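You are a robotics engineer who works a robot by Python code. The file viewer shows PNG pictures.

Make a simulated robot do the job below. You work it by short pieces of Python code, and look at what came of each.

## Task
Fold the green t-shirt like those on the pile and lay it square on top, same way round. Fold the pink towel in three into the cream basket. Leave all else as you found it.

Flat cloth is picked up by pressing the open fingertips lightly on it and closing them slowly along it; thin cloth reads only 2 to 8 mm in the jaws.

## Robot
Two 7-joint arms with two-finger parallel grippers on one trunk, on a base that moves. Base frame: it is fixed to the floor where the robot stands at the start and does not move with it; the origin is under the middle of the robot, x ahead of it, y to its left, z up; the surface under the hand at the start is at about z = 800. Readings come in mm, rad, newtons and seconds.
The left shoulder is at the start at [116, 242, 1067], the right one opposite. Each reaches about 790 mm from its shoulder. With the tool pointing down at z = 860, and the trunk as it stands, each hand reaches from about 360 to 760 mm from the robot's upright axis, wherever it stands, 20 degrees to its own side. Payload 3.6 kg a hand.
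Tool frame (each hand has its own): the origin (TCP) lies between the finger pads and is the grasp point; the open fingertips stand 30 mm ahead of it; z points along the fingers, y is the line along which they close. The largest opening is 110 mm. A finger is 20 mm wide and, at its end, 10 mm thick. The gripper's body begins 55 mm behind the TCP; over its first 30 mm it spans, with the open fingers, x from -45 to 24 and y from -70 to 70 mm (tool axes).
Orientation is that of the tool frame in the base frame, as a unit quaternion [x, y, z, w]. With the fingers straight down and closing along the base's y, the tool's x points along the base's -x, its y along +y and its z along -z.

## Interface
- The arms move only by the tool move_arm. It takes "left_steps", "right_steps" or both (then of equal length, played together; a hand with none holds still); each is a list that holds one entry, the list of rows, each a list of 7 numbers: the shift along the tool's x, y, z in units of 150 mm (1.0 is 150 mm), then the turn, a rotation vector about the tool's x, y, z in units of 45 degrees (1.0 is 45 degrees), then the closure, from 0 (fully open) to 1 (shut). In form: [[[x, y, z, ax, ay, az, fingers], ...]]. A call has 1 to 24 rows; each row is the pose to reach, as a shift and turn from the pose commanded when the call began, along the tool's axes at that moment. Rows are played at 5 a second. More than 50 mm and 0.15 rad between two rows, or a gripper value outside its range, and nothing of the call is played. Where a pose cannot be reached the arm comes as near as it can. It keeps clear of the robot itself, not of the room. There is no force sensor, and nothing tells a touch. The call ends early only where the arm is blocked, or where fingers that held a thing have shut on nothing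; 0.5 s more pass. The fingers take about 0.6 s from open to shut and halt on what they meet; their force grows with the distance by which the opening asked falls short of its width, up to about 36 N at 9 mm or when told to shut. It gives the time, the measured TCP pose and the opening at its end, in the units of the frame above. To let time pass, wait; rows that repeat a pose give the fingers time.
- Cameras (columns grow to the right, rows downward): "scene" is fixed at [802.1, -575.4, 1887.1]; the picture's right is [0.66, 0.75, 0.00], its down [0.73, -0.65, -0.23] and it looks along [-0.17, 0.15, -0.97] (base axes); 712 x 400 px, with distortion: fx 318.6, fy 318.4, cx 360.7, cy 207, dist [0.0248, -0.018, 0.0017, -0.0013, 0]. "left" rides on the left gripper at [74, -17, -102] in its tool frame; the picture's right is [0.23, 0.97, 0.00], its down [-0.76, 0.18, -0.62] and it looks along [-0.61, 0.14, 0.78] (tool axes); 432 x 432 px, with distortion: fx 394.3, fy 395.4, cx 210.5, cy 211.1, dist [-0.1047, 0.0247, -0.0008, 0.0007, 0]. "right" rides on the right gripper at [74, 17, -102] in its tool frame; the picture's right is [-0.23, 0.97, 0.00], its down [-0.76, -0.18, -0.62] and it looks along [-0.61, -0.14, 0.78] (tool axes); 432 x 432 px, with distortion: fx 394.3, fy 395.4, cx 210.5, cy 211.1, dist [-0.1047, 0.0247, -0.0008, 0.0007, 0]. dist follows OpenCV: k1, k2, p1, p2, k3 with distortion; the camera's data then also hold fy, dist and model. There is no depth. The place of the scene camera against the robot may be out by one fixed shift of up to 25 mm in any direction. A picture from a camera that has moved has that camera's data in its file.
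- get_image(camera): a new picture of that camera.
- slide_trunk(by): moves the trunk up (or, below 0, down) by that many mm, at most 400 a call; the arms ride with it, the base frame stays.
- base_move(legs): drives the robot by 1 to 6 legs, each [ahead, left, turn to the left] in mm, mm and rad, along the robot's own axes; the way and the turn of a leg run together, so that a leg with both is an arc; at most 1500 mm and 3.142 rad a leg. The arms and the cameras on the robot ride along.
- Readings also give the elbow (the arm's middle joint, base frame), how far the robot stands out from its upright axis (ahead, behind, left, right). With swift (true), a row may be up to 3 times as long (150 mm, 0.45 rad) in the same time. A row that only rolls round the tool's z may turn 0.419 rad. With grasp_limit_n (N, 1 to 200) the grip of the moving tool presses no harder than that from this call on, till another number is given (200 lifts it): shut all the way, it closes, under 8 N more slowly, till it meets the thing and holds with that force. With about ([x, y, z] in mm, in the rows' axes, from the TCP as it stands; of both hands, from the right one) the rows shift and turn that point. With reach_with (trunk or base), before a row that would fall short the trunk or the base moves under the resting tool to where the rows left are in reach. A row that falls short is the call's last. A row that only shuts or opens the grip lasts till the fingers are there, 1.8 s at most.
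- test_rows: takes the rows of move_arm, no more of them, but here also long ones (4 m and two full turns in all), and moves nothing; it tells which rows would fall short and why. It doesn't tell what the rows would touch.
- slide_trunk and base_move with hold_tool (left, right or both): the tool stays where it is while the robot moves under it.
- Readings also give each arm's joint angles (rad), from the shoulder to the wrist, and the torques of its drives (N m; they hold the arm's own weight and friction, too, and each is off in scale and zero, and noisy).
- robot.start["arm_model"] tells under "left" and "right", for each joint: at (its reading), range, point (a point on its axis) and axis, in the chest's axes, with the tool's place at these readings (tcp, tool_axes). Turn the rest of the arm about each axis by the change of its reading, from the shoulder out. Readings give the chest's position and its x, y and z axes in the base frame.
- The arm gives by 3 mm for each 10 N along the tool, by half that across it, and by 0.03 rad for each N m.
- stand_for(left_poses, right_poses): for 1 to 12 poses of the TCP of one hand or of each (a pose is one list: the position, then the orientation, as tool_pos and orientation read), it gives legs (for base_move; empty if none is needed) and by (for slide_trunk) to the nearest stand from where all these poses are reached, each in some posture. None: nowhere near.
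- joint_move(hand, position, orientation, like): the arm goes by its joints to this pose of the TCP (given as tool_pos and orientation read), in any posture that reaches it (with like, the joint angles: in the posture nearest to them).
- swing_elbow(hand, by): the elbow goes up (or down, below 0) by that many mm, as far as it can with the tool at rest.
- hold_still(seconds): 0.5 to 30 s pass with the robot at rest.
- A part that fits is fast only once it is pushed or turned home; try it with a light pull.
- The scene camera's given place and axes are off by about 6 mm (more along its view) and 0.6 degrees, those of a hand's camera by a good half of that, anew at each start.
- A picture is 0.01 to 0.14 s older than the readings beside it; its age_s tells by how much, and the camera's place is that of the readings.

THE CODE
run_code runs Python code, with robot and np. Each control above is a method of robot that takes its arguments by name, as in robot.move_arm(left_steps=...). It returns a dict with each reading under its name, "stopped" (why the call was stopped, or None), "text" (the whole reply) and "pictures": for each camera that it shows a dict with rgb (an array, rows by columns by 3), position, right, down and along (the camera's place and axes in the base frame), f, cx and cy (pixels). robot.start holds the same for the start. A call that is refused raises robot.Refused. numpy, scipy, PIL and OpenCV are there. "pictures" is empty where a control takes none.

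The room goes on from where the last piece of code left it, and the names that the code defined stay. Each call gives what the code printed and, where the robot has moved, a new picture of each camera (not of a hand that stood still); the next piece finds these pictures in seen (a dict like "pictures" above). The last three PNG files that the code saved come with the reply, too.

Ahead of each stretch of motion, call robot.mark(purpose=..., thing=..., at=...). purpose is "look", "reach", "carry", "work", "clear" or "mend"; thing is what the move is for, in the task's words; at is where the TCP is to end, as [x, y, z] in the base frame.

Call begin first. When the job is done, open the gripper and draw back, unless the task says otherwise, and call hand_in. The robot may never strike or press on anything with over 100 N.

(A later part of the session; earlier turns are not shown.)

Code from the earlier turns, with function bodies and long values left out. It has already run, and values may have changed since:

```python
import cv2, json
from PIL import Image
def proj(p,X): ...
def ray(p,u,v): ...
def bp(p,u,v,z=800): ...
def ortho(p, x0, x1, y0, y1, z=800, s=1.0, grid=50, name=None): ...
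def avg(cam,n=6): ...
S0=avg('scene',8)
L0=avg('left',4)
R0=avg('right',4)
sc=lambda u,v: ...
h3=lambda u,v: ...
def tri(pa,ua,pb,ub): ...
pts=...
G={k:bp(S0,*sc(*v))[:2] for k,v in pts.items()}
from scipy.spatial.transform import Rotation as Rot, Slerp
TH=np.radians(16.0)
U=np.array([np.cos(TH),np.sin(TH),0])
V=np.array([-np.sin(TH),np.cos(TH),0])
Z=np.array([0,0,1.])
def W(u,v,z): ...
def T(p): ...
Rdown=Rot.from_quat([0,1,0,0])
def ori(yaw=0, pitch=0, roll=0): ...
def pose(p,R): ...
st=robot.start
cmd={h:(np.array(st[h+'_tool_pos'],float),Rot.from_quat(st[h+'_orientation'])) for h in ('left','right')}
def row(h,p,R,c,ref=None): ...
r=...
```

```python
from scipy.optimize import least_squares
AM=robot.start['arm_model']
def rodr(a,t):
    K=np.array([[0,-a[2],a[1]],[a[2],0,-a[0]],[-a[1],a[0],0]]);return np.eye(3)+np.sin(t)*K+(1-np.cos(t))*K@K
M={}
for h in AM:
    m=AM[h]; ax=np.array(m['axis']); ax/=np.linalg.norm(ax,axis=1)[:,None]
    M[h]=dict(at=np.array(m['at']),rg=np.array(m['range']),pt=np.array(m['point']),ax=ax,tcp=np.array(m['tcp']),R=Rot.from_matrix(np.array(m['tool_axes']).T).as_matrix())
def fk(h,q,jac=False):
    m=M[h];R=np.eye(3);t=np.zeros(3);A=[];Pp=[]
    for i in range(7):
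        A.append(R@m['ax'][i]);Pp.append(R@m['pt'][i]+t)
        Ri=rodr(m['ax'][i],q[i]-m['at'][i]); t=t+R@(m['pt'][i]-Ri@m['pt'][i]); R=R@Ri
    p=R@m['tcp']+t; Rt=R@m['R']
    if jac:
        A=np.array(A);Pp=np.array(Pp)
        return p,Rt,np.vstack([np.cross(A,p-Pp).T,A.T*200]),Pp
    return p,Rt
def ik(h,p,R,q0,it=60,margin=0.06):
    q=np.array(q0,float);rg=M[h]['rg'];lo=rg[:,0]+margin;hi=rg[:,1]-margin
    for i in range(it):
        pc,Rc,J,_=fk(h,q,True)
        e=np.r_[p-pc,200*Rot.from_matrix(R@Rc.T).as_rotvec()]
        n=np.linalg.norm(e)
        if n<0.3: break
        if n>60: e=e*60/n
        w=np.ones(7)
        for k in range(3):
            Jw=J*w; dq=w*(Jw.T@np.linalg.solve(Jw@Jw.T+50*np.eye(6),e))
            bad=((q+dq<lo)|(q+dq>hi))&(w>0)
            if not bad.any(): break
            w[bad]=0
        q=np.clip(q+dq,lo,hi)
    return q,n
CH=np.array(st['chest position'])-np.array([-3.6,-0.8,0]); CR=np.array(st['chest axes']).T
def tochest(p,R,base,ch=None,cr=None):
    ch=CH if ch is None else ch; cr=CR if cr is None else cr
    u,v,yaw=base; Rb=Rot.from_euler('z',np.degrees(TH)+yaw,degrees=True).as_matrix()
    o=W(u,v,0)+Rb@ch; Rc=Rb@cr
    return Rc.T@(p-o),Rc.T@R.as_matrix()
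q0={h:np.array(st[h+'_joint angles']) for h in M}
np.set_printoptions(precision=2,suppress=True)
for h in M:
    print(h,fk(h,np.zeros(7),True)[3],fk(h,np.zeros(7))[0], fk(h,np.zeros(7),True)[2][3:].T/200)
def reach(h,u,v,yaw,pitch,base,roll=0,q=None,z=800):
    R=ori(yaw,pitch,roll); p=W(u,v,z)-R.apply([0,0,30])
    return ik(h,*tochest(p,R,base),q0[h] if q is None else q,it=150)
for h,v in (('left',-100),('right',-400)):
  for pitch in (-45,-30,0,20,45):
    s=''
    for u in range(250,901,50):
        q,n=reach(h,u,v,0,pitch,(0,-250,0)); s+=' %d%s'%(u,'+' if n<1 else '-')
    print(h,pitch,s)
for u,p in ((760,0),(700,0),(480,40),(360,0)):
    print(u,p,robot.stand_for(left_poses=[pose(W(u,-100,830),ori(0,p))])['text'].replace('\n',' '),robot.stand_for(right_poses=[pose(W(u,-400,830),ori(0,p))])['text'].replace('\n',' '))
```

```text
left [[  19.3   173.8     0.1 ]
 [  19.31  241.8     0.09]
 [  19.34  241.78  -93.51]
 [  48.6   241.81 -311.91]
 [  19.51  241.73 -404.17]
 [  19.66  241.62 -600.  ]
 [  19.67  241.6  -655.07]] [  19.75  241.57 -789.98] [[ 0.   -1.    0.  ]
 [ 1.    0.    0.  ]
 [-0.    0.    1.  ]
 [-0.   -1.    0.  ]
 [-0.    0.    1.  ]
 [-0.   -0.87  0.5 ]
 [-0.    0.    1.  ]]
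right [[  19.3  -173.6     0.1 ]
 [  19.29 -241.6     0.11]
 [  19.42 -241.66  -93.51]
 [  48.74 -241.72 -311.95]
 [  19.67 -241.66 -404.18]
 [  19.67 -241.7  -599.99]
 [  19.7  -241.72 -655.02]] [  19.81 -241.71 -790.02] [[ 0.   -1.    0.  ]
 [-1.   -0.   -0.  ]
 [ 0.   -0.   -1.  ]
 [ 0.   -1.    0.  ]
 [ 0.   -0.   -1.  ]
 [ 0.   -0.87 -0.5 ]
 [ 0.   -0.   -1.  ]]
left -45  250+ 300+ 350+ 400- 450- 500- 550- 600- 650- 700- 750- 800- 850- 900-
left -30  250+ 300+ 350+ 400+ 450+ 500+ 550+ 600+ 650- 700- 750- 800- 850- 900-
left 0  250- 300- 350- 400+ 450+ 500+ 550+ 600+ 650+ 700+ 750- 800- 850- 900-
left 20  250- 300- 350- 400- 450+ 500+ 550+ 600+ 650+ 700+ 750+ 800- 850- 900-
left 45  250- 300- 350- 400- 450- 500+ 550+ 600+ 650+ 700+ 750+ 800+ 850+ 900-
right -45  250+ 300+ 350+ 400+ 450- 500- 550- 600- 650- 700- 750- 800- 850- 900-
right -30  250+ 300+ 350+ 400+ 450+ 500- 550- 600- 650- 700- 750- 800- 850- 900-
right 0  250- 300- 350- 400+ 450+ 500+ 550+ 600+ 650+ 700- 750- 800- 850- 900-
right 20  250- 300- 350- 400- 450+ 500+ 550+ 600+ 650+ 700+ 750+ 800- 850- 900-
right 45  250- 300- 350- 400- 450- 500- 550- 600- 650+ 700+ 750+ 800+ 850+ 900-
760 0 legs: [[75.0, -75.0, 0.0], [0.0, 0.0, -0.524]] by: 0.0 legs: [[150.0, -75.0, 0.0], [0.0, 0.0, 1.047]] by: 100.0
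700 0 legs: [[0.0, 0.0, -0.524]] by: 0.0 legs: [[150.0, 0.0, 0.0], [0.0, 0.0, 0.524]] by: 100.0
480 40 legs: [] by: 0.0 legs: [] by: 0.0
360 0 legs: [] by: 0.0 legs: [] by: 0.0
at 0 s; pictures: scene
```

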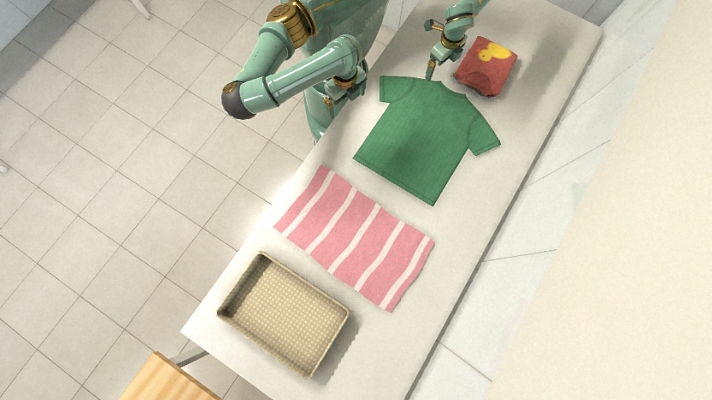

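```python
rng=np.random.default_rng(0)
def tipose(u,v,z,yaw,pitch,roll=0):
    R=ori(yaw,pitch,roll); return W(u,v,z)-R.apply([0,0,30]),R
def track(h,poses,base,q,ch=None,cr=None):
    worst=0;qs=[]
    for p,R in poses:
        q,n=ik(h,*tochest(p,R,base,ch,cr),q,it=40); worst=max(worst,n); qs.append(q)
        if n>1: break
    return worst,np.array(qs)
def sols(h,p,R,base,n=12):
    out=[]
    for i in range(n):
        rg=M[h]['rg']; q=q0[h].copy()
        if i: q[4:]=rng.uniform(-2.5,2.5,3); q[:4]+=rng.normal(0,.3,4); q=np.clip(q,rg[:,0]+.1,rg[:,1]-.1)
        q,e=ik(h,*tochest(p,R,base),q,it=80)
        if e<1 and not any(np.abs(q-o).max()<1 for o in out): out.append(q)
    return out
def foldpath(u0,u1,v,p0,p1,yaw=0,n=8,hk=.7):
    r=abs(u1-u0)/2;c=(u0+u1)/2
    return [tipose(c+(u0-c)*np.cos(a),v,803+hk*r*np.sin(a),yaw,p0+(p1-p0)*a/np.pi) for a in np.linspace(0,np.pi,n)]
import time;t0=time.time()
for base in [(30,-250,-10),(30,-330,-10),(50,-250,-8),(50,-150,-8),(80,-250,0)]:
    print('base',base)
    for h,u0,u1,v in (('left',789,474,-98),('right',700,563,-400)):
        for yaw in (0,180):
          for p0 in (0,10):
            sg=1 if yaw==0 else -1
            ss=sols(h,*tipose(u0,v,803,yaw,sg*p0),base,6)
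            for q in ss:
                best=None
                for p1 in (0,15,30,45):
                    w,qs=track(h,foldpath(u0,u1,v,sg*p0,sg*p1,yaw),base,q)
                    if w<1: best=p1
                    else: break
                print('  ',h,yaw,p0,q,best)
            if ss: break
print(time.time()-t0)
for z in (850,950,1050): print(z,bp(S0,388,0,z),bp(S0,380,30,z),bp(S0,368,57,z))
```

```text
base (30, -250, -10)
   left 0 10 [ 1.63  0.47 -1.27  0.89  1.75 -1.76  1.11] 0
   left 0 10 [ 2.07  0.36 -2.39  0.89  2.48 -1.2   0.85] 0
   left 0 10 [ 1.33  0.06  0.02  0.89  0.78 -2.22  0.91] None
   left 0 10 [ 1.98  0.43 -2.13  0.89 -1.62  1.33 -2.94] 0
   left 180 10 [ 1.4   0.3  -0.57  0.89  1.31 -2.09 -2.04] 0
   left 180 10 [ 1.87  0.47 -1.85  0.89 -1.9   1.47  0.18] 0
   right 0 10 [ 1.81  0.05 -1.7   0.88 -2.08  1.56 -2.93] 30
   right 0 10 [ 1.31 -0.32 -0.17  0.88  2.31  2.21  2.53] None
   right 0 10 [ 1.69  0.05 -1.43  0.88  1.79 -1.72  1.18] 45
   right 180 10 [ 1.6   0.03 -1.22  0.87 -2.66  1.85  0.02] 30
   right 180 10 [ 1.98 -0.01 -2.11  0.87  2.3  -1.32 -2.13] 45
   right 180 10 [ 1.31 -0.3  -0.22  0.88  2.36  2.21 -0.59] None
base (30, -330, -10)
   left 0 0 [ 1.71  0.36 -1.26  0.36  1.88 -1.88  0.76] 0
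   left 0 0 [ 1.89  0.32 -2.34  0.36  2.8  -1.64  0.61] 0
   left 0 0 [ 1.91  0.31 -2.49  0.37 -1.17  1.61  2.76] None
   left 180 0 [ 1.61  0.29 -0.52  0.37  1.26 -2.03 -2.38] 0
   left 180 0 [ 1.6   0.15  0.29  0.36  2.19  2.07 -0.77] None
   left 180 0 [ 1.83  0.36 -1.95  0.36 -1.74  1.72 -0.37] 0
   right 0 10 [ 1.81 -0.2  -1.74  0.63 -2.03  1.56 -2.93] 45
   right 0 10 [ 1.61 -0.23 -1.14  0.63  1.52 -1.83  1.18] 45
   right 180 10 [ 1.63 -0.22 -1.21  0.63 -2.69  1.8   0.06] 45
   right 180 10 [ 1.7  -0.2  -1.43  0.63  1.77 -1.7  -1.97] 45
   right 180 10 [ 2.01 -0.31 -2.43  0.63 -1.15  1.28  0.22] 45
base (50, -250, -8)
   left 0 0 [ 1.7   0.28 -1.3   0.56  1.92 -1.91  1.02] 0
   left 0 0 [ 1.67  0.27 -1.19  0.57 -2.58  1.96  2.9 ] None
   left 180 0 [ 1.53  0.16 -0.53  0.56  1.32 -2.17 -2.11] None
   left 180 0 [ 1.91  0.25 -2.14  0.56  2.56 -1.61 -2.29] 0
   left 180 0 [ 1.98  0.19 -2.48  0.56 -1.15  1.51 -0.13] 0
   right 0 0 [ 1.97 -0.01 -2.14  0.79  2.52 -1.52  0.99] 45
   right 180 0 [ 1.64  0.03 -1.25  0.79 -2.61  2.02 -0.1 ] 30
   right 180 0 [ 1.96  0.   -2.1   0.79 -1.55  1.54  0.1 ] 30
   right 180 0 [ 1.98 -0.01 -2.15  0.79  2.54 -1.52 -2.16] 45
base (50, -150, -8)
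   left 0 10 [ 1.66  0.2  -1.31  0.79  1.73 -1.77  1.25] 15
   left 0 10 [ 1.82  0.21 -1.73  0.79 -2.04  1.55 -2.86] 15
   left 180 10 [ 1.47  0.08 -0.7   0.79  1.28 -2.04 -1.92] 15
   left 180 10 [ 2.06  0.07 -2.48  0.79 -1.16  1.2   0.29] 15
   left 180 10 [ 2.02  0.11 -2.34  0.79  2.5  -1.26 -2.13] 15
   right 0 0 [ 1.99  0.22 -2.13  0.89  2.47 -1.51  0.86] 45
   right 0 0 [ 1.34 -0.23  0.15  0.89  0.74 -2.53  0.9 ] None
   right 0 0 [ 1.4   0.07 -0.55  0.89  2.76  2.43  2.46] None
   right 180 0 [ 1.63  0.26 -1.25  0.89 -2.56  2.01 -0.22] 30
   right 180 0 [ 2.08  0.14 -2.4   0.89  2.7  -1.38 -2.4 ] 45
   right 180 0 [ 1.34 -0.22  0.13  0.89  1.89  2.53 -1.1 ] None
base (80, -250, 0)
   left 0 0 [ 1.71  0.06 -1.3   0.46  1.89 -1.9   0.99] 0
   left 0 0 [ 1.56 -0.23  0.34  0.45  2.02  2.12  2.47] None
   left 180 0 [ 1.59 -0.03 -0.59  0.45  1.28 -2.09 -2.15] 0
   left 180 0 [ 1.88  0.04 -2.1   0.45  2.57 -1.65 -2.29] 0
   left 180 0 [ 1.92  0.   -2.34  0.45 -1.3   1.59 -0.15] 0
   right 0 0 [ 1.79  0.45 -1.63  1.32 -2.15  1.78 -2.83] 30
   right 0 0 [ 2.15  0.31 -2.28  1.32  2.42 -1.29  1.14] 30
   right 180 0 [ 1.55  0.42 -1.23  1.32 -2.61  2.12  0.1 ] 30
   right 180 0 [ 1.27  0.22 -0.67  1.32  2.74  2.71 -0.52] None
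   right 180 0 [ 1.9   0.43 -1.82  1.32  2.17 -1.63 -1.79] 30
   right 180 0 [ 2.23  0.23 -2.45  1.32 -1.22  1.17  0.38] 30
3.201122760772705
850 [ 71.65 216.27 850.  ] [152.56 100.   850.  ] [210.18 -13.32 850.  ]
950 [142.09 139.94 950.  ] [215.19  34.88 950.  ] [267.26 -67.52 950.  ]
1050 [ 212.52   63.6  1050.  ] [ 277.82  -30.25 1050.  ] [ 324.33 -121.72 1050.  ]
at 0 s; pictures: none, as the robot has not moved
```

```python
last=robot.start
def upd(r,sync=False):
    global last
    last=r
    if r.get('stopped'): print('STOPPED',r['stopped'])
    for k in r:
        if 'short' in k: print(k,r[k])
    if sync:
        for h in ('left','right'):
            if h+'_tool_pos' in r: cmd[h]=(np.array(r[h+'_tool_pos'],float),Rot.from_quat(r[h+'_orientation']))
    return r
def basepose():
    x,y,a=last['robot x, y, heading']; t=T([x,y,0]); return (t[0],t[1],np.degrees(a-TH))
def leg_to(u,v,yaw):
    x,y,a=last['robot x, y, heading']; d=W(u,v,0)[:2]-[x,y]; th=TH+np.radians(yaw)-a
    c,s=np.cos(a),np.sin(a); d=np.array([c*d[0]+s*d[1],-s*d[0]+c*d[1]])
    if abs(th)>1e-4:
        Vm=np.array([[np.sin(th),-(1-np.cos(th))],[1-np.cos(th),np.sin(th)]])/th; d=np.linalg.solve(Vm,d)
    return [float(d[0]),float(d[1]),float(th)]
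def show(r=None):
    r=r or last
    for h in ('left','right'):
        p=np.array(r[h+'_tool_pos']);R=Rot.from_quat(r[h+'_orientation'])
        print(h,'tip',T(p+R.apply([0,0,30])),'err',T(p-cmd[h][0]),'w',r[h+'_grip_width'],'q',r[h+'_joint angles'],'tq',r[h+'_joint torques'])
    print('base',np.array(basepose()),'chest',T(r['chest position']),'t',r['clock'])
base=(28,-290,-8)
for h,a in (('left',(782,-100,803,13,10)),('right',(692,-413,803,-45,10))):
    print(h,ik(h,*tochest(*tipose(*a),base),q0[h],it=150))
robot.mark(purpose='reach',thing='green t-shirt',at=list(W(782,-100,833)))
r=upd(robot.base_move(legs=[leg_to(*base)]),True); print(r['text']); show()
```

```text
left (array([ 1.66,  0.47, -1.32,  0.88,  1.76, -1.76,  1.3 ]), np.float64(0.13113719529378903))
right (array([ 1.76, -0.04, -1.6 ,  0.79, -2.34,  1.79, -2.21]), np.float64(0.05523534590947535))
clock: 2.1
left_tool_pos: [553.6, -96.5, 937.3]
left_orientation: [-0.067, 0.998, -0.001, 0.004]
left_grip_width: 110.1
left_joint angles: [1.965, 0.593, -1.511, 2.004, 2.377, -2.012, 2.08]
left_joint torques: [13.72, 0.06, 7.74, -0.1, -0.14, 0.12, -0.12]
left_elbow: [440.9, 169.2, 1103.0]
right_tool_pos: [539.9, -471.1, 1027.5]
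right_orientation: [-0.067, 0.998, -0.001, 0.0]
right_grip_width: 110.1
right_joint angles: [2.253, 1.087, -1.477, 2.224, -1.958, 2.278, -2.765]
right_joint torques: [7.63, -2.1, 6.45, -2.21, -0.05, 0.15, 0.06]
right_elbow: [450.0, -735.0, 1137.9]
trunk travel left (down, up): [-186.0, 577.0]
robot x, y, heading: [113.4, -274.3, 0.141]
stands out: [520.0, 310.0, 460.0, 570.0]
chest position: [207.2, -258.9, 1072.4]
chest axes: [[0.9539, 0.1337, -0.2686], [-0.1389, 0.9903, -0.0006], [0.2659, 0.0379, 0.9633]]
left tip [ 505.78 -245.46  907.3 ] err [0. 0. 0.] w 110.1 q [1.965, 0.593, -1.511, 2.004, 2.377, -2.012, 2.08] tq [13.72, 0.06, 7.74, -0.1, -0.14, 0.12, -0.12]
right tip [ 389.12 -601.73  997.5 ] err [0. 0. 0.] w 110.1 q [2.253, 1.087, -1.477, 2.224, -1.958, 2.278, -2.765] tq [7.63, -2.1, 6.45, -2.21, -0.05, 0.15, 0.06]
base [  33.4  -294.93   -7.92] chest [ 127.81 -305.98 1072.4 ] t 2.1
at 2 s; pictures: scene, right, left
```

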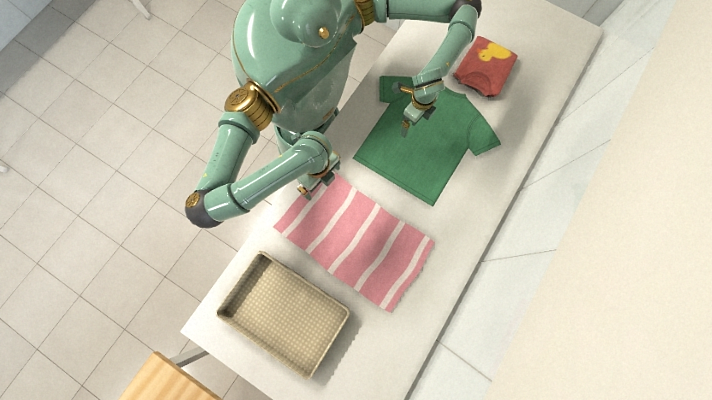

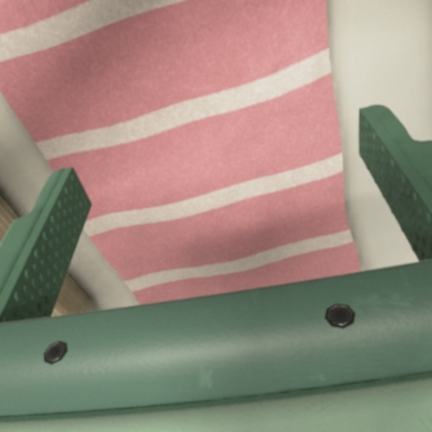

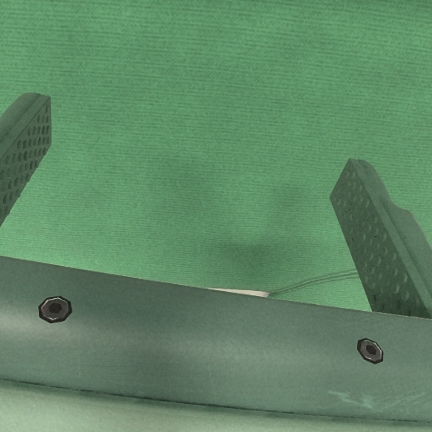

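```python
R1=seen['right'];L1=seen['left'];S1=seen['scene']
for a,b in [((403,642),(329,47)),((431,682),(331,73)),((540,820),(342,153)),((560,857),(343,173))]:
    print(bp(R0,*h3(*a)),bp(R1,*b),tri(R0,h3(*a),R1,b))
grip={'left':110.,'right':110.}
def tip_now(h):
    p,R=cmd[h]; return p+R.apply([0,0,30]),R
def seg(h,targets,n,ease=True):
    """targets: list of (u,v,z,yaw,pitch,roll,opening) fingertip keyframes; smooth path from the present command"""
    from scipy.interpolate import PchipInterpolator
    t0,R0_=tip_now(h)
    P=[t0]+[W(*t[:3]) for t in targets]; Rs=Rot.concatenate([R0_]+[ori(*t[3:6]) for t in targets]); g=[grip[h]]+[t[6] for t in targets]
    d=[max(np.linalg.norm(P[i+1]-P[i]),250*(Rs[i].inv()*Rs[i+1]).magnitude(),abs(g[i+1]-g[i])*.5,1e-3) for i in range(len(P)-1)]
    s=np.r_[0,np.cumsum(d)]/np.sum(d)
    x=np.arange(1,n+1)/n
    if ease: x=0.5*x+0.5*(0.5-0.5*np.cos(np.pi*x))
    x=np.clip(x,0,s[-1])
    Pp=PchipInterpolator(s,np.array(P))(x); Rr=Slerp(s,Rs)(x); gg=np.interp(x,s,g)
    return [(Pp[i]-Rr[i].apply([0,0,30]),Rr[i],gg[i]) for i in range(n)]
def keys(lst): return [(*tipose(*t[:6]),t[6]) for t in lst]
def play(left=None,right=None,test=False,**kw):
    a={}
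    for h,ps in (('left',left),('right',right)):
        if ps is not None: a[h+'_steps']=[[row(h,p,R,np.clip(1-g/110,0,1)) for p,R,g in ps]]
    if test:
        r=robot.test_rows(**a); print('TEST',r['text']); return r
    r=robot.move_arm(**a,**kw)
    for h,ps in (('left',left),('right',right)):
        if ps is not None: cmd[h]=(ps[-1][0],ps[-1][1]); grip[h]=ps[-1][2]
    upd(r); return r
def ok(r): return 'fall short' not in r['text'] or 'no row' in r['text']
Lp=seg('left',[(700,-125,900,8,6,0,60),(765,-102,860,13,10,0,38)],12)
Rp=seg('right',[(620,-440,930,-33,6,0,60),(680,-403,860,-45,10,0,38)],12)
play(Lp,Rp,test=True)
play(keys([(782,-100,803,13,10,0,38)]),keys([(692,-413,803,-45,10,0,38)]),test=True);
```

```text
[ 562.76 -380.85  800.  ] [ 564.15 -376.92  800.  ] (array([ 561.67, -378.77,  803.69]), np.float64(3.0050236594963637))
[ 583.01 -377.38  800.  ] [ 586.17 -373.62  800.  ] (array([ 583.18, -375.61,  802.74]), np.float64(4.224933232925173))
[ 663.58 -359.07  800.  ] [ 665.91 -356.31  800.  ] (array([ 663.03, -357.93,  802.29]), np.float64(2.80516384342297))
[ 687.41 -357.31  800.  ] [ 689.22 -352.83  800.  ] (array([ 684.37, -355.34,  804.62]), np.float64(3.078486219440526))
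TEST every row is in reach
TEST every row is in reach
at 2 s; pictures: scene
```

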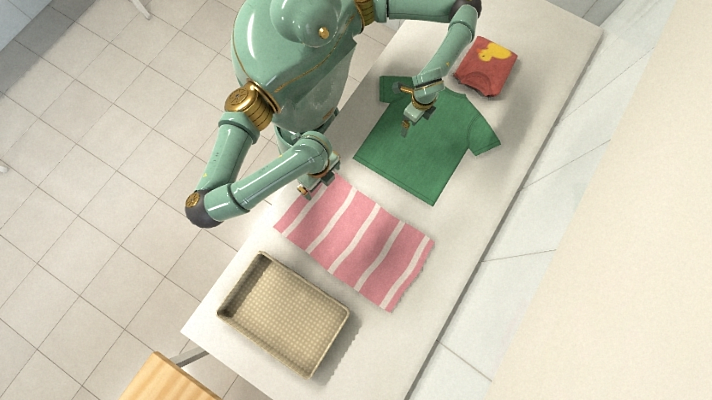

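```python
robot.mark(purpose='reach',thing='green t-shirt (far sleeve and hem corner)',at=list(W(782,-100,833)))
r=play(Lp,Rp); show()
L2=r['pictures']['left'];R2=r['pictures']['right']
def tortho(p,u0,u1,v0,v1,z=803,s=3.,grid=20,name=None,marks=()):
    q=dict(p); Rt=np.array([U,V,Z])
    for k in ('position','right','down','along'): q[k]=Rt@np.array(p[k])
    im=ortho(q,u0,u1,v0,v1,z,s,grid)
    for m in marks: cv2.circle(im,(int((v1-m[1])*s),int((u1-m[0])*s)),3,(255,0,0),-1)
    if name: Image.fromarray(im).save(name)
    return im
tortho(L2,680,860,-220,0,s=4,name='l.png');tortho(R2,600,780,-520,-300,s=4,name='r.png');
```

```text
left tip [ 764.85 -101.63  860.97] err [-0.18  0.17  0.96] w 38.1 q [1.765, 0.56, -1.37, 1.051, 1.908, -1.899, 1.45] tq [18.96, 0.34, 6.71, 1.28, -0.16, -0.03, -0.08]
right tip [ 680.   -403.7   859.55] err [ 0.02 -0.7  -0.44] w 38.1 q [1.874, -0.021, -1.602, 0.892, -2.311, 1.899, -2.194] tq [14.23, 0.16, 6.55, 0.14, -0.11, -0.01, 0.05]
base [  33.47 -295.06   -7.92] chest [ 127.91 -306.74 1073.  ] t 5.7
Traceback (most recent call last):
  File "code9", line 4, in <module>
    L2=r['pictures']['left'];R2=r['pictures']['right']
       ~~~~~~~~~~~~~^^^^^^^^
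KeyError: 'left'
at 6 s; pictures: scene, right, left
```

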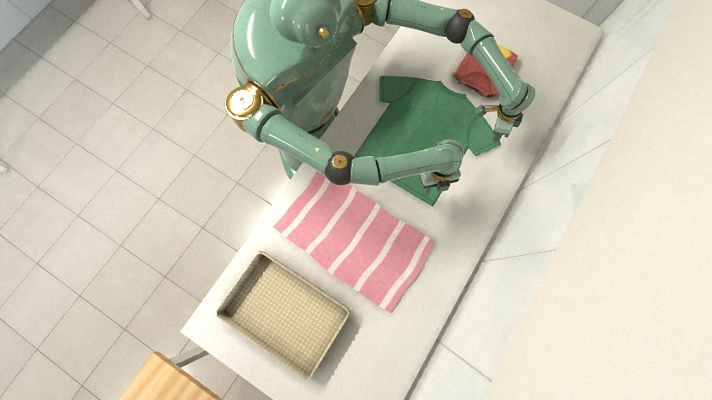

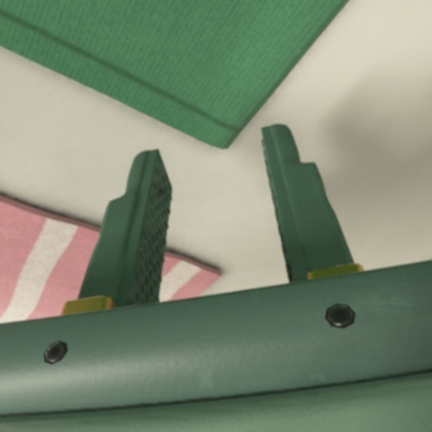

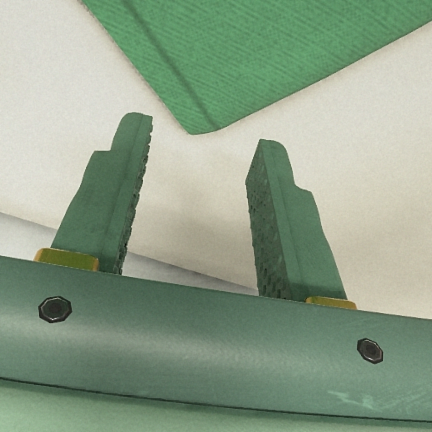

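```python
L2=seen['left'];R2=seen['right'];S2=seen['scene']
def tortho(p,u0,u1,v0,v1,z=803,s=3.,grid=20,name=None,marks=()):
    q=dict(p); Rt=np.array([U,V,Z])
    for k in ('position','right','down','along'): q[k]=Rt@np.array(p[k])
    im=ortho(q,u0,u1,v0,v1,z,s,grid)
    for m in marks: cv2.circle(im,(int((v1-m[1])*s),int((u1-m[0])*s)),3,(255,0,0),-1)
    if name: Image.fromarray(im).save(name)
    return im
a=tortho(L2,700,860,-180,-20,s=4);b=tortho(R2,600,760,-500,-340,s=4)
Image.fromarray(np.hstack([a,b])).save('o.png')
def fingers_overlay(p,h,g):
    im=cv2.resize(p['rgb'],None,fx=2,fy=2,interpolation=cv2.INTER_CUBIC)
    P_=np.array(last[h+'_tool_pos']);R=Rot.from_quat(last[h+'_orientation'])
    for sx in (-10,10):
        for sy in (-1,1):
            for dy in (0,10):
                uv=proj(p,P_+R.apply([sx,sy*(g/2+dy),30]))*2+.5
                cv2.circle(im,tuple(int(x) for x in uv),3,(255,0,0),-1)
    return im
Image.fromarray(np.hstack([fingers_overlay(L2,'left',38),fingers_overlay(R2,'right',38)])).save('f.png')
Image.fromarray(np.hstack([fingers_overlay(L2,'left',38),fingers_overlay(R2,'right',38)])).save('f.png')
for z in (800,803,806): print(z,T(bp(L2,192,137,z)),T(bp(R2,226,149,z)),T(bp(R2,221,271,z)))
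print({k:T(np.r_[G[k],0])[:2] for k in G})
```

```text
800 [807.18 -95.72 800.  ] [ 714.87 -438.07  800.  ] [ 781.8  -545.22  800.  ]
803 [804.96 -96.5  803.  ] [ 713.33 -436.13  803.  ] [ 779.12 -541.45  803.  ]
806 [802.74 -97.27 806.  ] [ 711.78 -434.19  806.  ] [ 776.43 -537.69  806.  ]
{'colN': array([469.25,  23.55]), 'colF': array([575.59,  23.95]), 'slN_top': array([259.57, -84.51]), 'slN_bot': array([ 316.66, -173.51]), 'pitN': array([ 351.24, -162.33]), 'hemN': array([ 353.9 , -423.19]), 'hemF': array([ 688.7 , -423.45]), 'pitF': array([ 690.03, -164.44]), 'slF_bot': array([ 726.87, -177.21]), 'slF_top': array([782.75, -87.06]), 'shN': array([377.33, -18.37]), 'shF': array([659.79, -21.02])}
at 6 s; pictures: o.png, f.png
```

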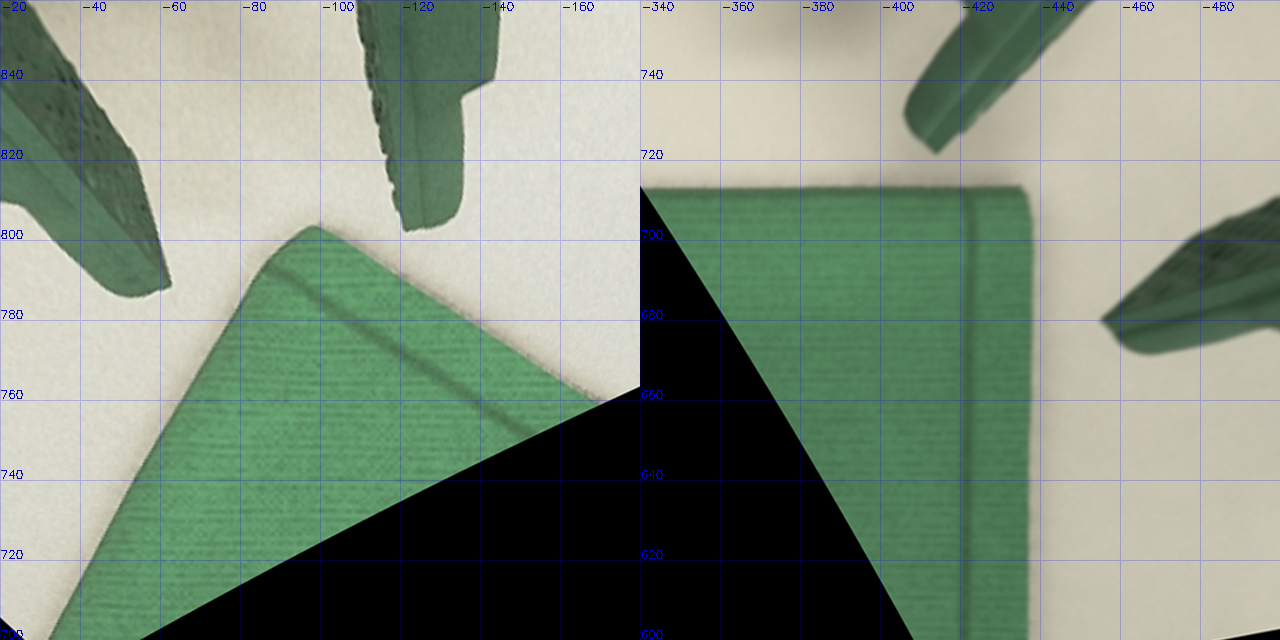

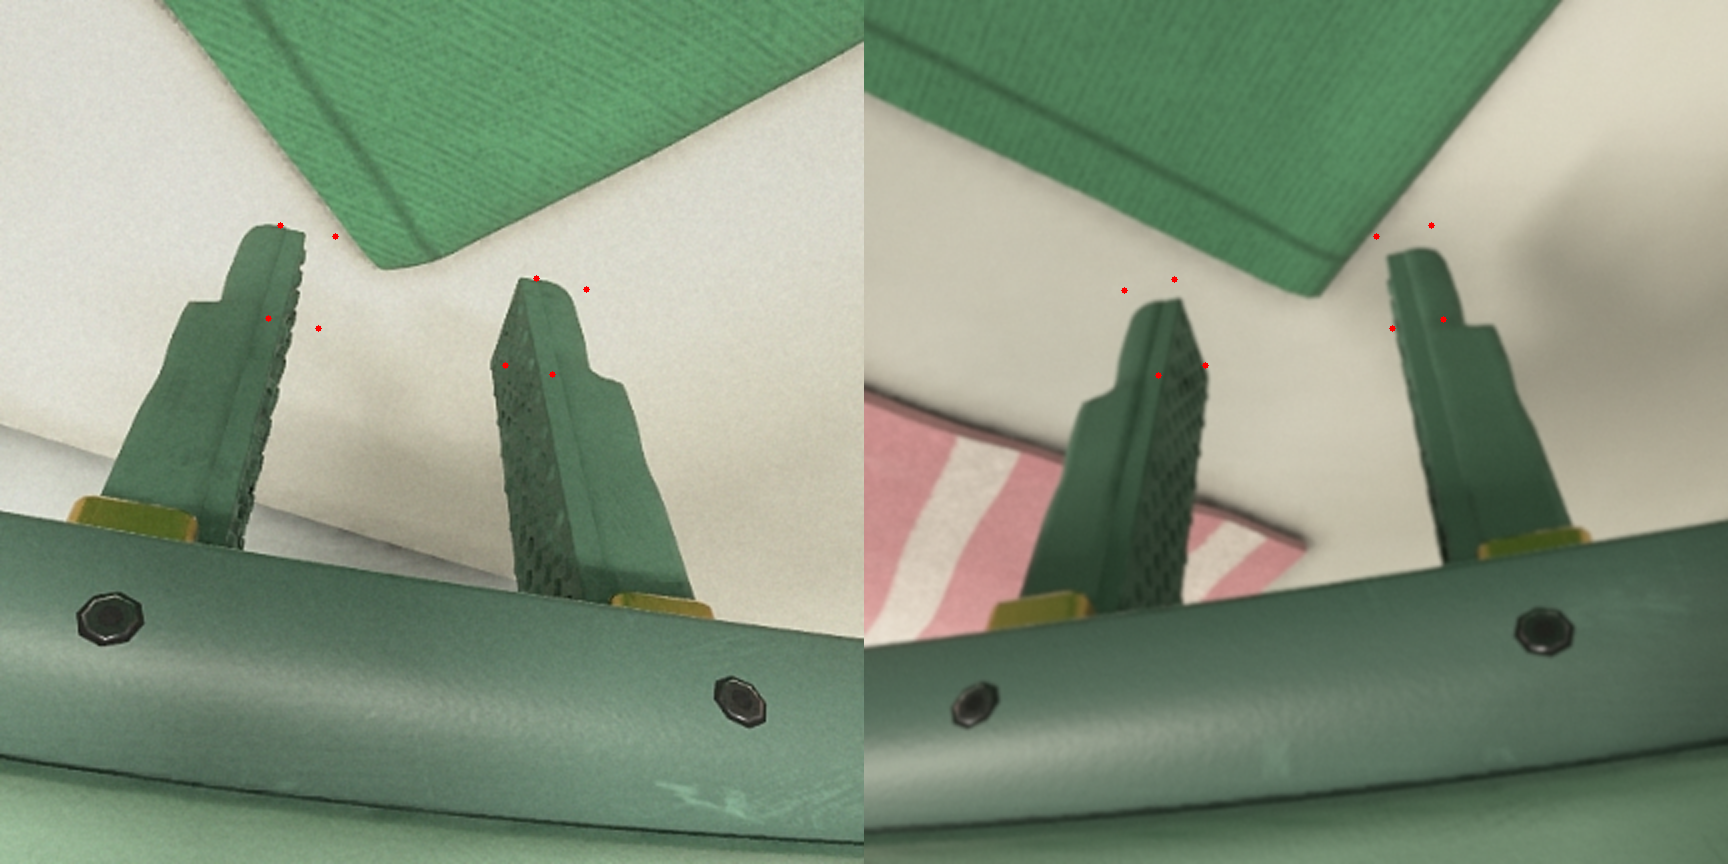

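```python
h2=lambda u,v:((u+.5)/2-.5,(v+.5)/2-.5)
def cam_in_tool(p,r,h):
    P_=np.array(r[h+'_tool_pos']);Ri=Rot.from_quat(r[h+'_orientation']).inv()
    q=dict(p); q['position']=Ri.apply(np.array(p['position'])-P_)
    for k in ('right','down','along'): q[k]=Ri.apply(np.array(p[k]))
    return q
CT={'left':cam_in_tool(L2,last,'left'),'right':cam_in_tool(R2,last,'right')}
obs={'left':[((10,-55),h3(152,290)),((-10,-55),h3(154,437)),((10,55),h3(1050,476)),((-10,55),h3(990,597)),((10,-19),h2(305,234)),((10,19),h2(520,278)),((-10,19),h2(491,361))],
 'right':[((10,-55),h3(219,503)),((-10,-55),h3(274,613)),((10,55),h3(1079,329)),((-10,55),h3(1078,460)),((10,-19),h2(1181-864,298)),((-10,-19),h2(1208-864,378)),((10,19),h2(1387-864,256))]}
def adj(c,x):
    q=dict(c); q['position']=c['position']+x[:3]; Rr=Rot.from_rotvec(np.radians(x[3:6]))
    for k in ('right','down','along'): q[k]=Rr.apply(c[k])
    return q
def res(x):
    o=[]
    for i,h in enumerate(('left','right')):
        c=adj(CT[h],x[6*i:6*i+6])
        for (fx,fy),uv in obs[h]:
            o+=list((proj(c,[fx*x[12],fy+np.sign(fy)*x[13],30+x[14]])-uv)/0.7)
        o+=list(x[6*i:6*i+3]/3)+list(x[6*i+3:6*i+6]/.35)
    return np.array(o+[(x[12]-1)/.1,x[13]/1,x[14]/.7])
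x=least_squares(res,np.r_[np.zeros(12),1,0,0]).x; print(x,np.abs(res(x)).max())
CC={'left':x[:6],'right':x[6:12]}
def fix(p,h):
    A=np.array([CT[h][k] for k in ('right','down','along')]).T; B=np.array([p[k] for k in ('right','down','along')]).T
    Rt=B@np.linalg.inv(A); c=adj(CT[h],CC[h]); q=dict(p)
    q['position']=np.array(p['position'])+Rt@CC[h][:3]
    for k in ('right','down','along'): q[k]=Rt@c[k]
    return q
l0,l2,r0,r1,r2=fix(L0,'left'),fix(L2,'left'),fix(R0,'right'),fix(R1,'right'),fix(R2,'right')
for z in (800,803,806): print(z,'slF',T(bp(l2,192,137,z)),'hemF',T(bp(r2,226,149,z)),'hemN',T(bp(r0,*h3(531,398),z)),'col',T(bp(l0,*h3(814,224),z)),T(bp(l0,*h3(796,637),z)))
for a,b in [((403,642),(329,47)),((431,682),(331,73)),((540,820),(342,153)),((560,857),(343,173))]:
    print(tri(r0,h3(*a),r1,b))
print(tri(r1,(353,242),r2,h2(1238-864,519)),tri(r1,(350,230),r2,h2(1268-864,532)))
```

```text
[-1.34  4.44  2.73 -0.1   0.09  0.17  4.1  -0.62 -0.9   0.07  0.03 -0.29
  0.96  0.8  -0.1 ] 1.4788584701963703
800 slF [805.75 -91.68 800.  ] hemF [ 711.73 -435.41  800.  ] hemN [ 373.69 -428.85  800.  ] col [488.48  20.14 800.  ] [596.08  19.31 800.  ]
803 slF [803.54 -92.46 803.  ] hemF [ 710.18 -433.47  803.  ] hemN [ 372.49 -427.85  803.  ] col [487.38  19.74 803.  ] [593.62  18.92 803.  ]
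806 slF [801.32 -93.23 806.  ] hemF [ 708.63 -431.53  806.  ] hemN [ 371.28 -426.84  806.  ] col [486.29  19.33 806.  ] [591.15  18.53 806.  ]
(array([ 558.03, -379.26,  803.66]), np.float64(1.557803430321675))
(array([ 579.6 , -375.97,  802.64]), np.float64(2.803275799547723))
(array([ 659.68, -357.81,  802.  ]), np.float64(1.4876939369426876))
(array([ 681.11, -355.1 ,  804.29]), np.float64(1.7951218828467086))
(array([ 842.32, -312.63,  781.45]), np.float64(61.025995577351026)) (array([ 843.25, -310.34,  776.36]), np.float64(87.38188212513096))
at 6 s; pictures: none, as the robot has not moved
```

```python
gl=[781,-98,804,13,10,0,38];gr=[694,-417.5,804,-45,10,0,38]
r=play(seg('left',[gl],5),seg('right',[gr],5)); show()
gl[2]=gr[2]=801.5
r=play(keys([gl]),keys([gr])); show()
```

```text
left tip [780.31 -98.03 805.06] err [-0.67 -0.16  1.06] w 38.1 q [1.67, 0.496, -1.356, 0.899, 1.787, -1.754, 1.304] tq [19.0, 1.2, 5.85, 1.94, -0.25, 0.1, -0.03]
right tip [ 693.86 -417.76  804.05] err [-0.12 -0.27  0.06] w 38.1 q [1.772, -0.044, -1.618, 0.777, -2.314, 1.775, -2.213] tq [14.21, -0.07, 5.82, 0.42, -0.19, -0.05, 0.09]
base [  33.47 -295.06   -7.92] chest [ 127.71 -306.68 1073.1 ] t 7.2
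left tip [780.35 -98.44 804.17] err [-0.69 -0.58  2.66] w 37.8 q [1.669, 0.494, -1.354, 0.897, 1.784, -1.749, 1.3] tq [17.08, 0.65, 4.95, 1.94, -0.01, 0.04, -0.04]
right tip [ 693.89 -417.62  802.95] err [-0.06 -0.08  1.46] w 38.1 q [1.768, -0.049, -1.618, 0.766, -2.314, 1.773, -2.217] tq [13.05, -0.2, 4.66, -0.18, 0.0, 0.04, 0.02]
base [  33.47 -295.06   -7.92] chest [ 127.14 -306.52 1073.1 ] t 7.8
at 8 s; pictures: scene, right, left
```

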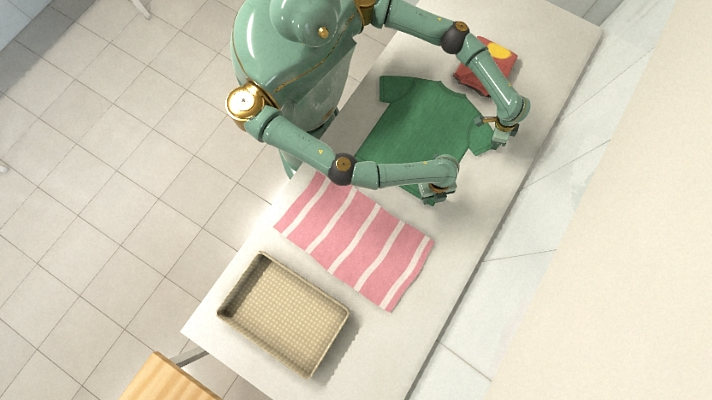

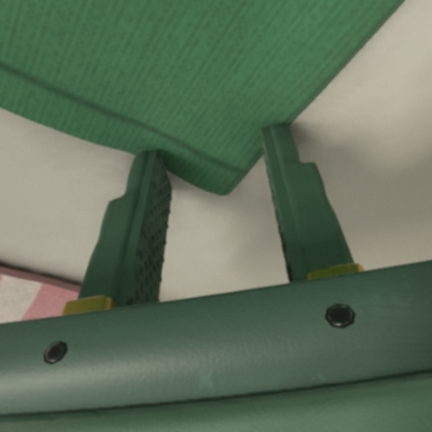

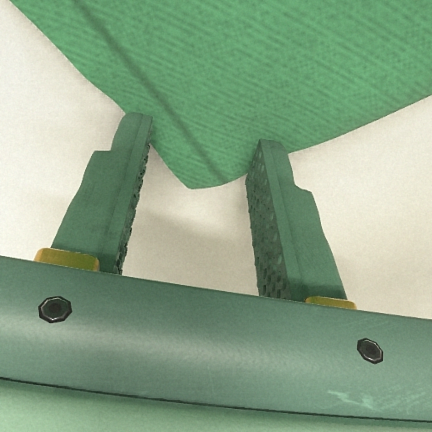

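```python
def closing(g,steps): return keys([list(g[:6])+[w] for w in steps])
gl[2]=gr[2]=801
robot.mark(purpose='reach',thing='green t-shirt (far sleeve and hem corner)',at=list(tipose(*gl[:6])[0]))
r=play(closing(gl,[32,26,20,14,7,0,0]),closing(gr,[32,26,20,14,7,0,0])); show()
```

```text
left tip [780.73 -98.47 804.15] err [-0.25 -0.49  3.16] w 3.3 q [1.669, 0.494, -1.353, 0.892, 1.787, -1.749, 1.299] tq [17.04, 1.48, 4.85, 1.32, -0.28, -0.15, -0.11]
right tip [ 693.86 -417.76  802.95] err [-0.12 -0.27  1.96] w 3.3 q [1.77, -0.047, -1.618, 0.77, -2.313, 1.772, -2.215] tq [13.07, 0.11, 4.89, -0.12, -0.1, -0.07, 0.03]
base [  33.47 -295.06   -7.92] chest [ 127.21 -306.64 1073.  ] t 10.3
at 10 s; pictures: scene, right, left
```

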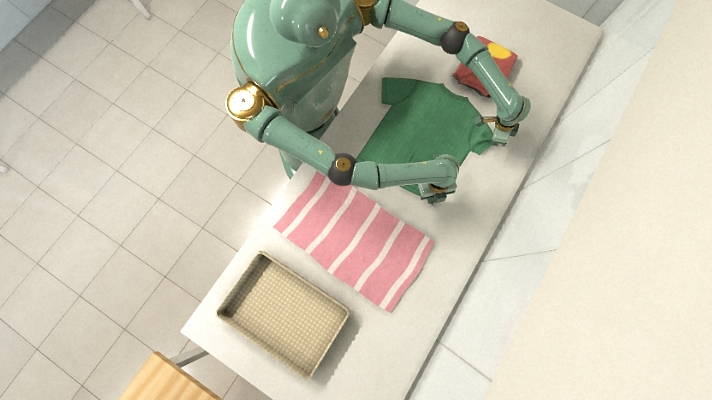

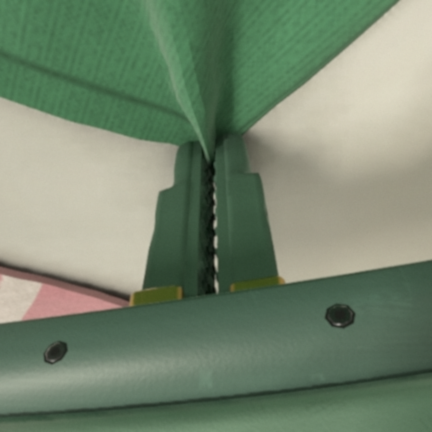

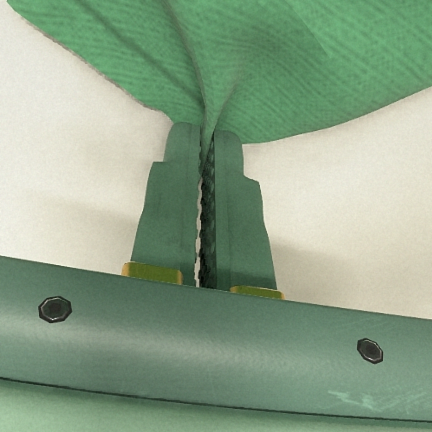

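```python
cor=[(sc(*pts['slF_top']),(803.5,-92.5)),(sc(*pts['hemF']),(710.2,-433.5)),(sc(*pts['hemN']),(372.5,-428)),(sc(*pts['colN']),(487.4,19.7)),(sc(*pts['colF']),(593.6,18.9))]
pk=T(bp(r0,*h3(157,309),803)); print(pk,T(bp(r2,221,271,803)))
Image.fromarray(S0['rgb'][150:330,260:450]).resize((1140,1080),Image.BICUBIC).save('t.png')
cor+=[((326.5,165),pk[:2]),((435,240.5),T(bp(r2,221,271,803))[:2])]
def sres(x):
    c=adj(S0,x); return np.r_[np.concatenate([(proj(c,W(*w,803))-uv)/.6 for uv,w in cor]),x[:3]/15,x[3:]/.6]
SC=least_squares(sres,np.zeros(6)).x; print(SC,sres(SC))
def sfix(p): return adj(p,SC)
s0=sfix(S0)
a=tortho(s0,250,850,-480,300,s=1.3,grid=50);b=tortho(sfix(seen['scene']),250,850,-480,300,s=1.3,grid=50)
Image.fromarray(np.vstack([a,b])).save('o.png')
```

```text
[ 292.59 -508.87  803.  ] [ 776.52 -538.56  803.  ]
[18.11 -0.49 30.05 -0.61 -0.13 -0.23] [-0.53 -0.48  0.88  0.4   3.38 -0.02  0.24  0.35 -0.64  0.19 -3.45 -1.02
  0.2   0.62  1.21 -0.03  2.   -1.02 -0.22 -0.38]
at 10 s; pictures: t.png, o.png
```

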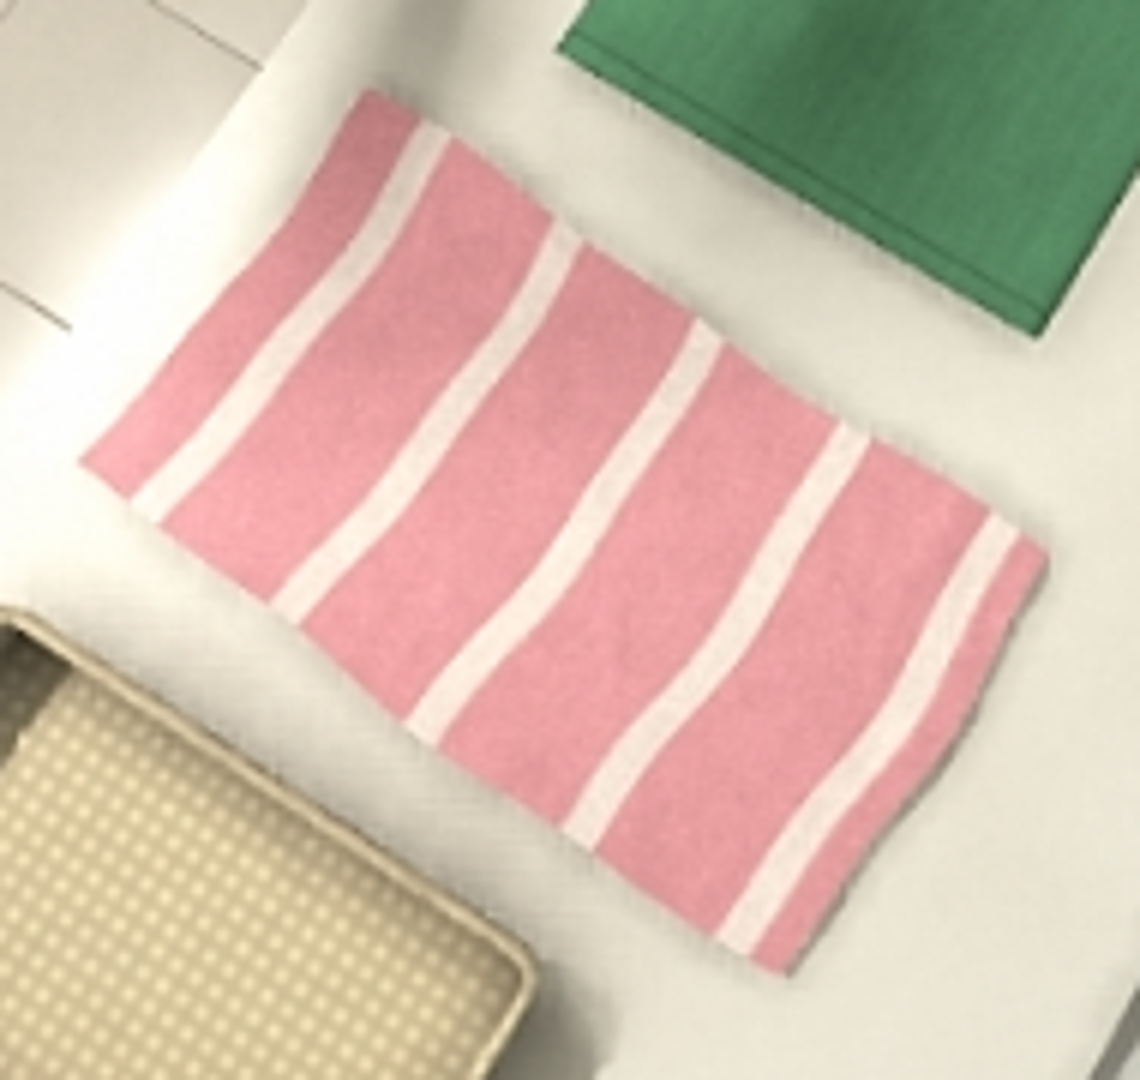

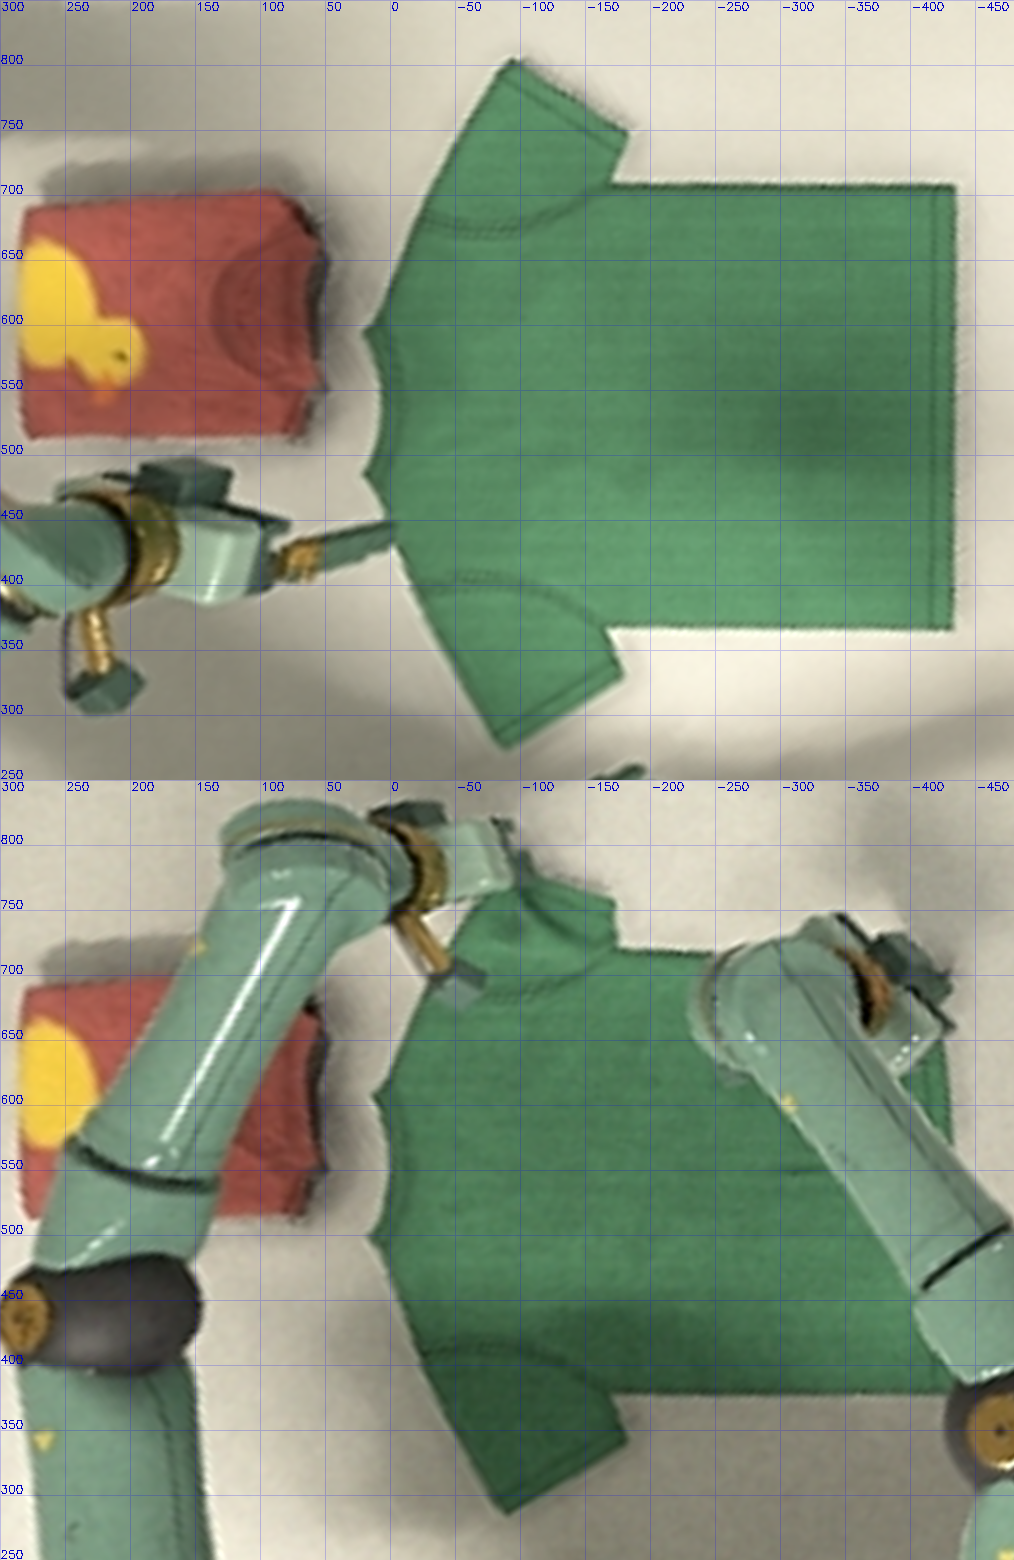

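```python
cor[5]=((321.6,164.3),pk[:2]);cor[6]=((434.4,242.3),cor[6][1])
SC=least_squares(sres,np.zeros(6)).x; print(SC,sres(SC)); s0=sfix(S0)
robot.mark(purpose='work',thing='green t-shirt (fold far side in)',at=list(W(510,-98,838)))
Lp=seg('left',[(768,-98,845,13,11,0,0),(725,-98,890,10,18,0,0)],7)
Rp=seg('right',[(684,-417,824,-45,11,0,0),(658,-416,843,-42,15,0,0)],7)
r=play(Lp,Rp); show()
r=upd(robot.base_move(legs=[leg_to(-112,-295,-7.92)],hold_tool='right'),True); show()
def snap(u0=250,u1=850,v0=-480,v1=300,z=803,s=1.6,name='o.png',p=None):
    global Sn
    Sn=sfix(avg('scene',3)) if p is None else p
    return tortho(Sn,u0,u1,v0,v1,z,s,50,name)
snap();
```

```text
[19.03 -3.05  6.69  0.04 -0.08 -0.07] [ 0.03  0.1  -0.1   1.79  0.35 -0.55 -0.32 -0.59 -0.78 -0.31  0.67 -0.49
  0.19  0.08  1.27 -0.2   0.45  0.07 -0.13 -0.12]
left tip [724.57 -98.01 890.86] err [-0.4   0.04  0.87] w 3.3 q [1.777, 0.761, -1.363, 1.496, 1.855, -1.906, 1.637] tq [16.36, 0.08, 7.84, 0.92, -0.4, -0.06, -0.11]
right tip [ 657.28 -416.76  843.41] err [-0.63 -0.74  0.42] w 3.3 q [1.857, 0.099, -1.635, 1.185, -2.393, 1.881, -2.051] tq [13.87, 0.59, 7.7, 0.02, -0.23, -0.01, 0.03]
base [  33.47 -295.06   -7.92] chest [ 128.06 -306.57 1072.5 ] t 12.8
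cut short leg 1
left tip [659.87 -97.18 891.16] err [0. 0. 0.] w 3.3 q [1.777, 0.761, -1.363, 1.496, 1.855, -1.904, 1.637] tq [16.49, 0.55, 7.81, 1.0, -0.4, -0.03, -0.12]
right tip [ 658.68 -416.05  843.43] err [0. 0. 0.] w 3.3 q [1.841, -0.154, -1.637, 0.581, -2.32, 1.77, -2.349] tq [14.83, 0.46, 4.69, 0.14, -0.21, -0.17, 0.12]
base [ -32.32 -292.31   -8.27] chest [  63.86 -306.27 1072.4 ] t 15.1
at 15 s; pictures: scene, right, left, o.png
```

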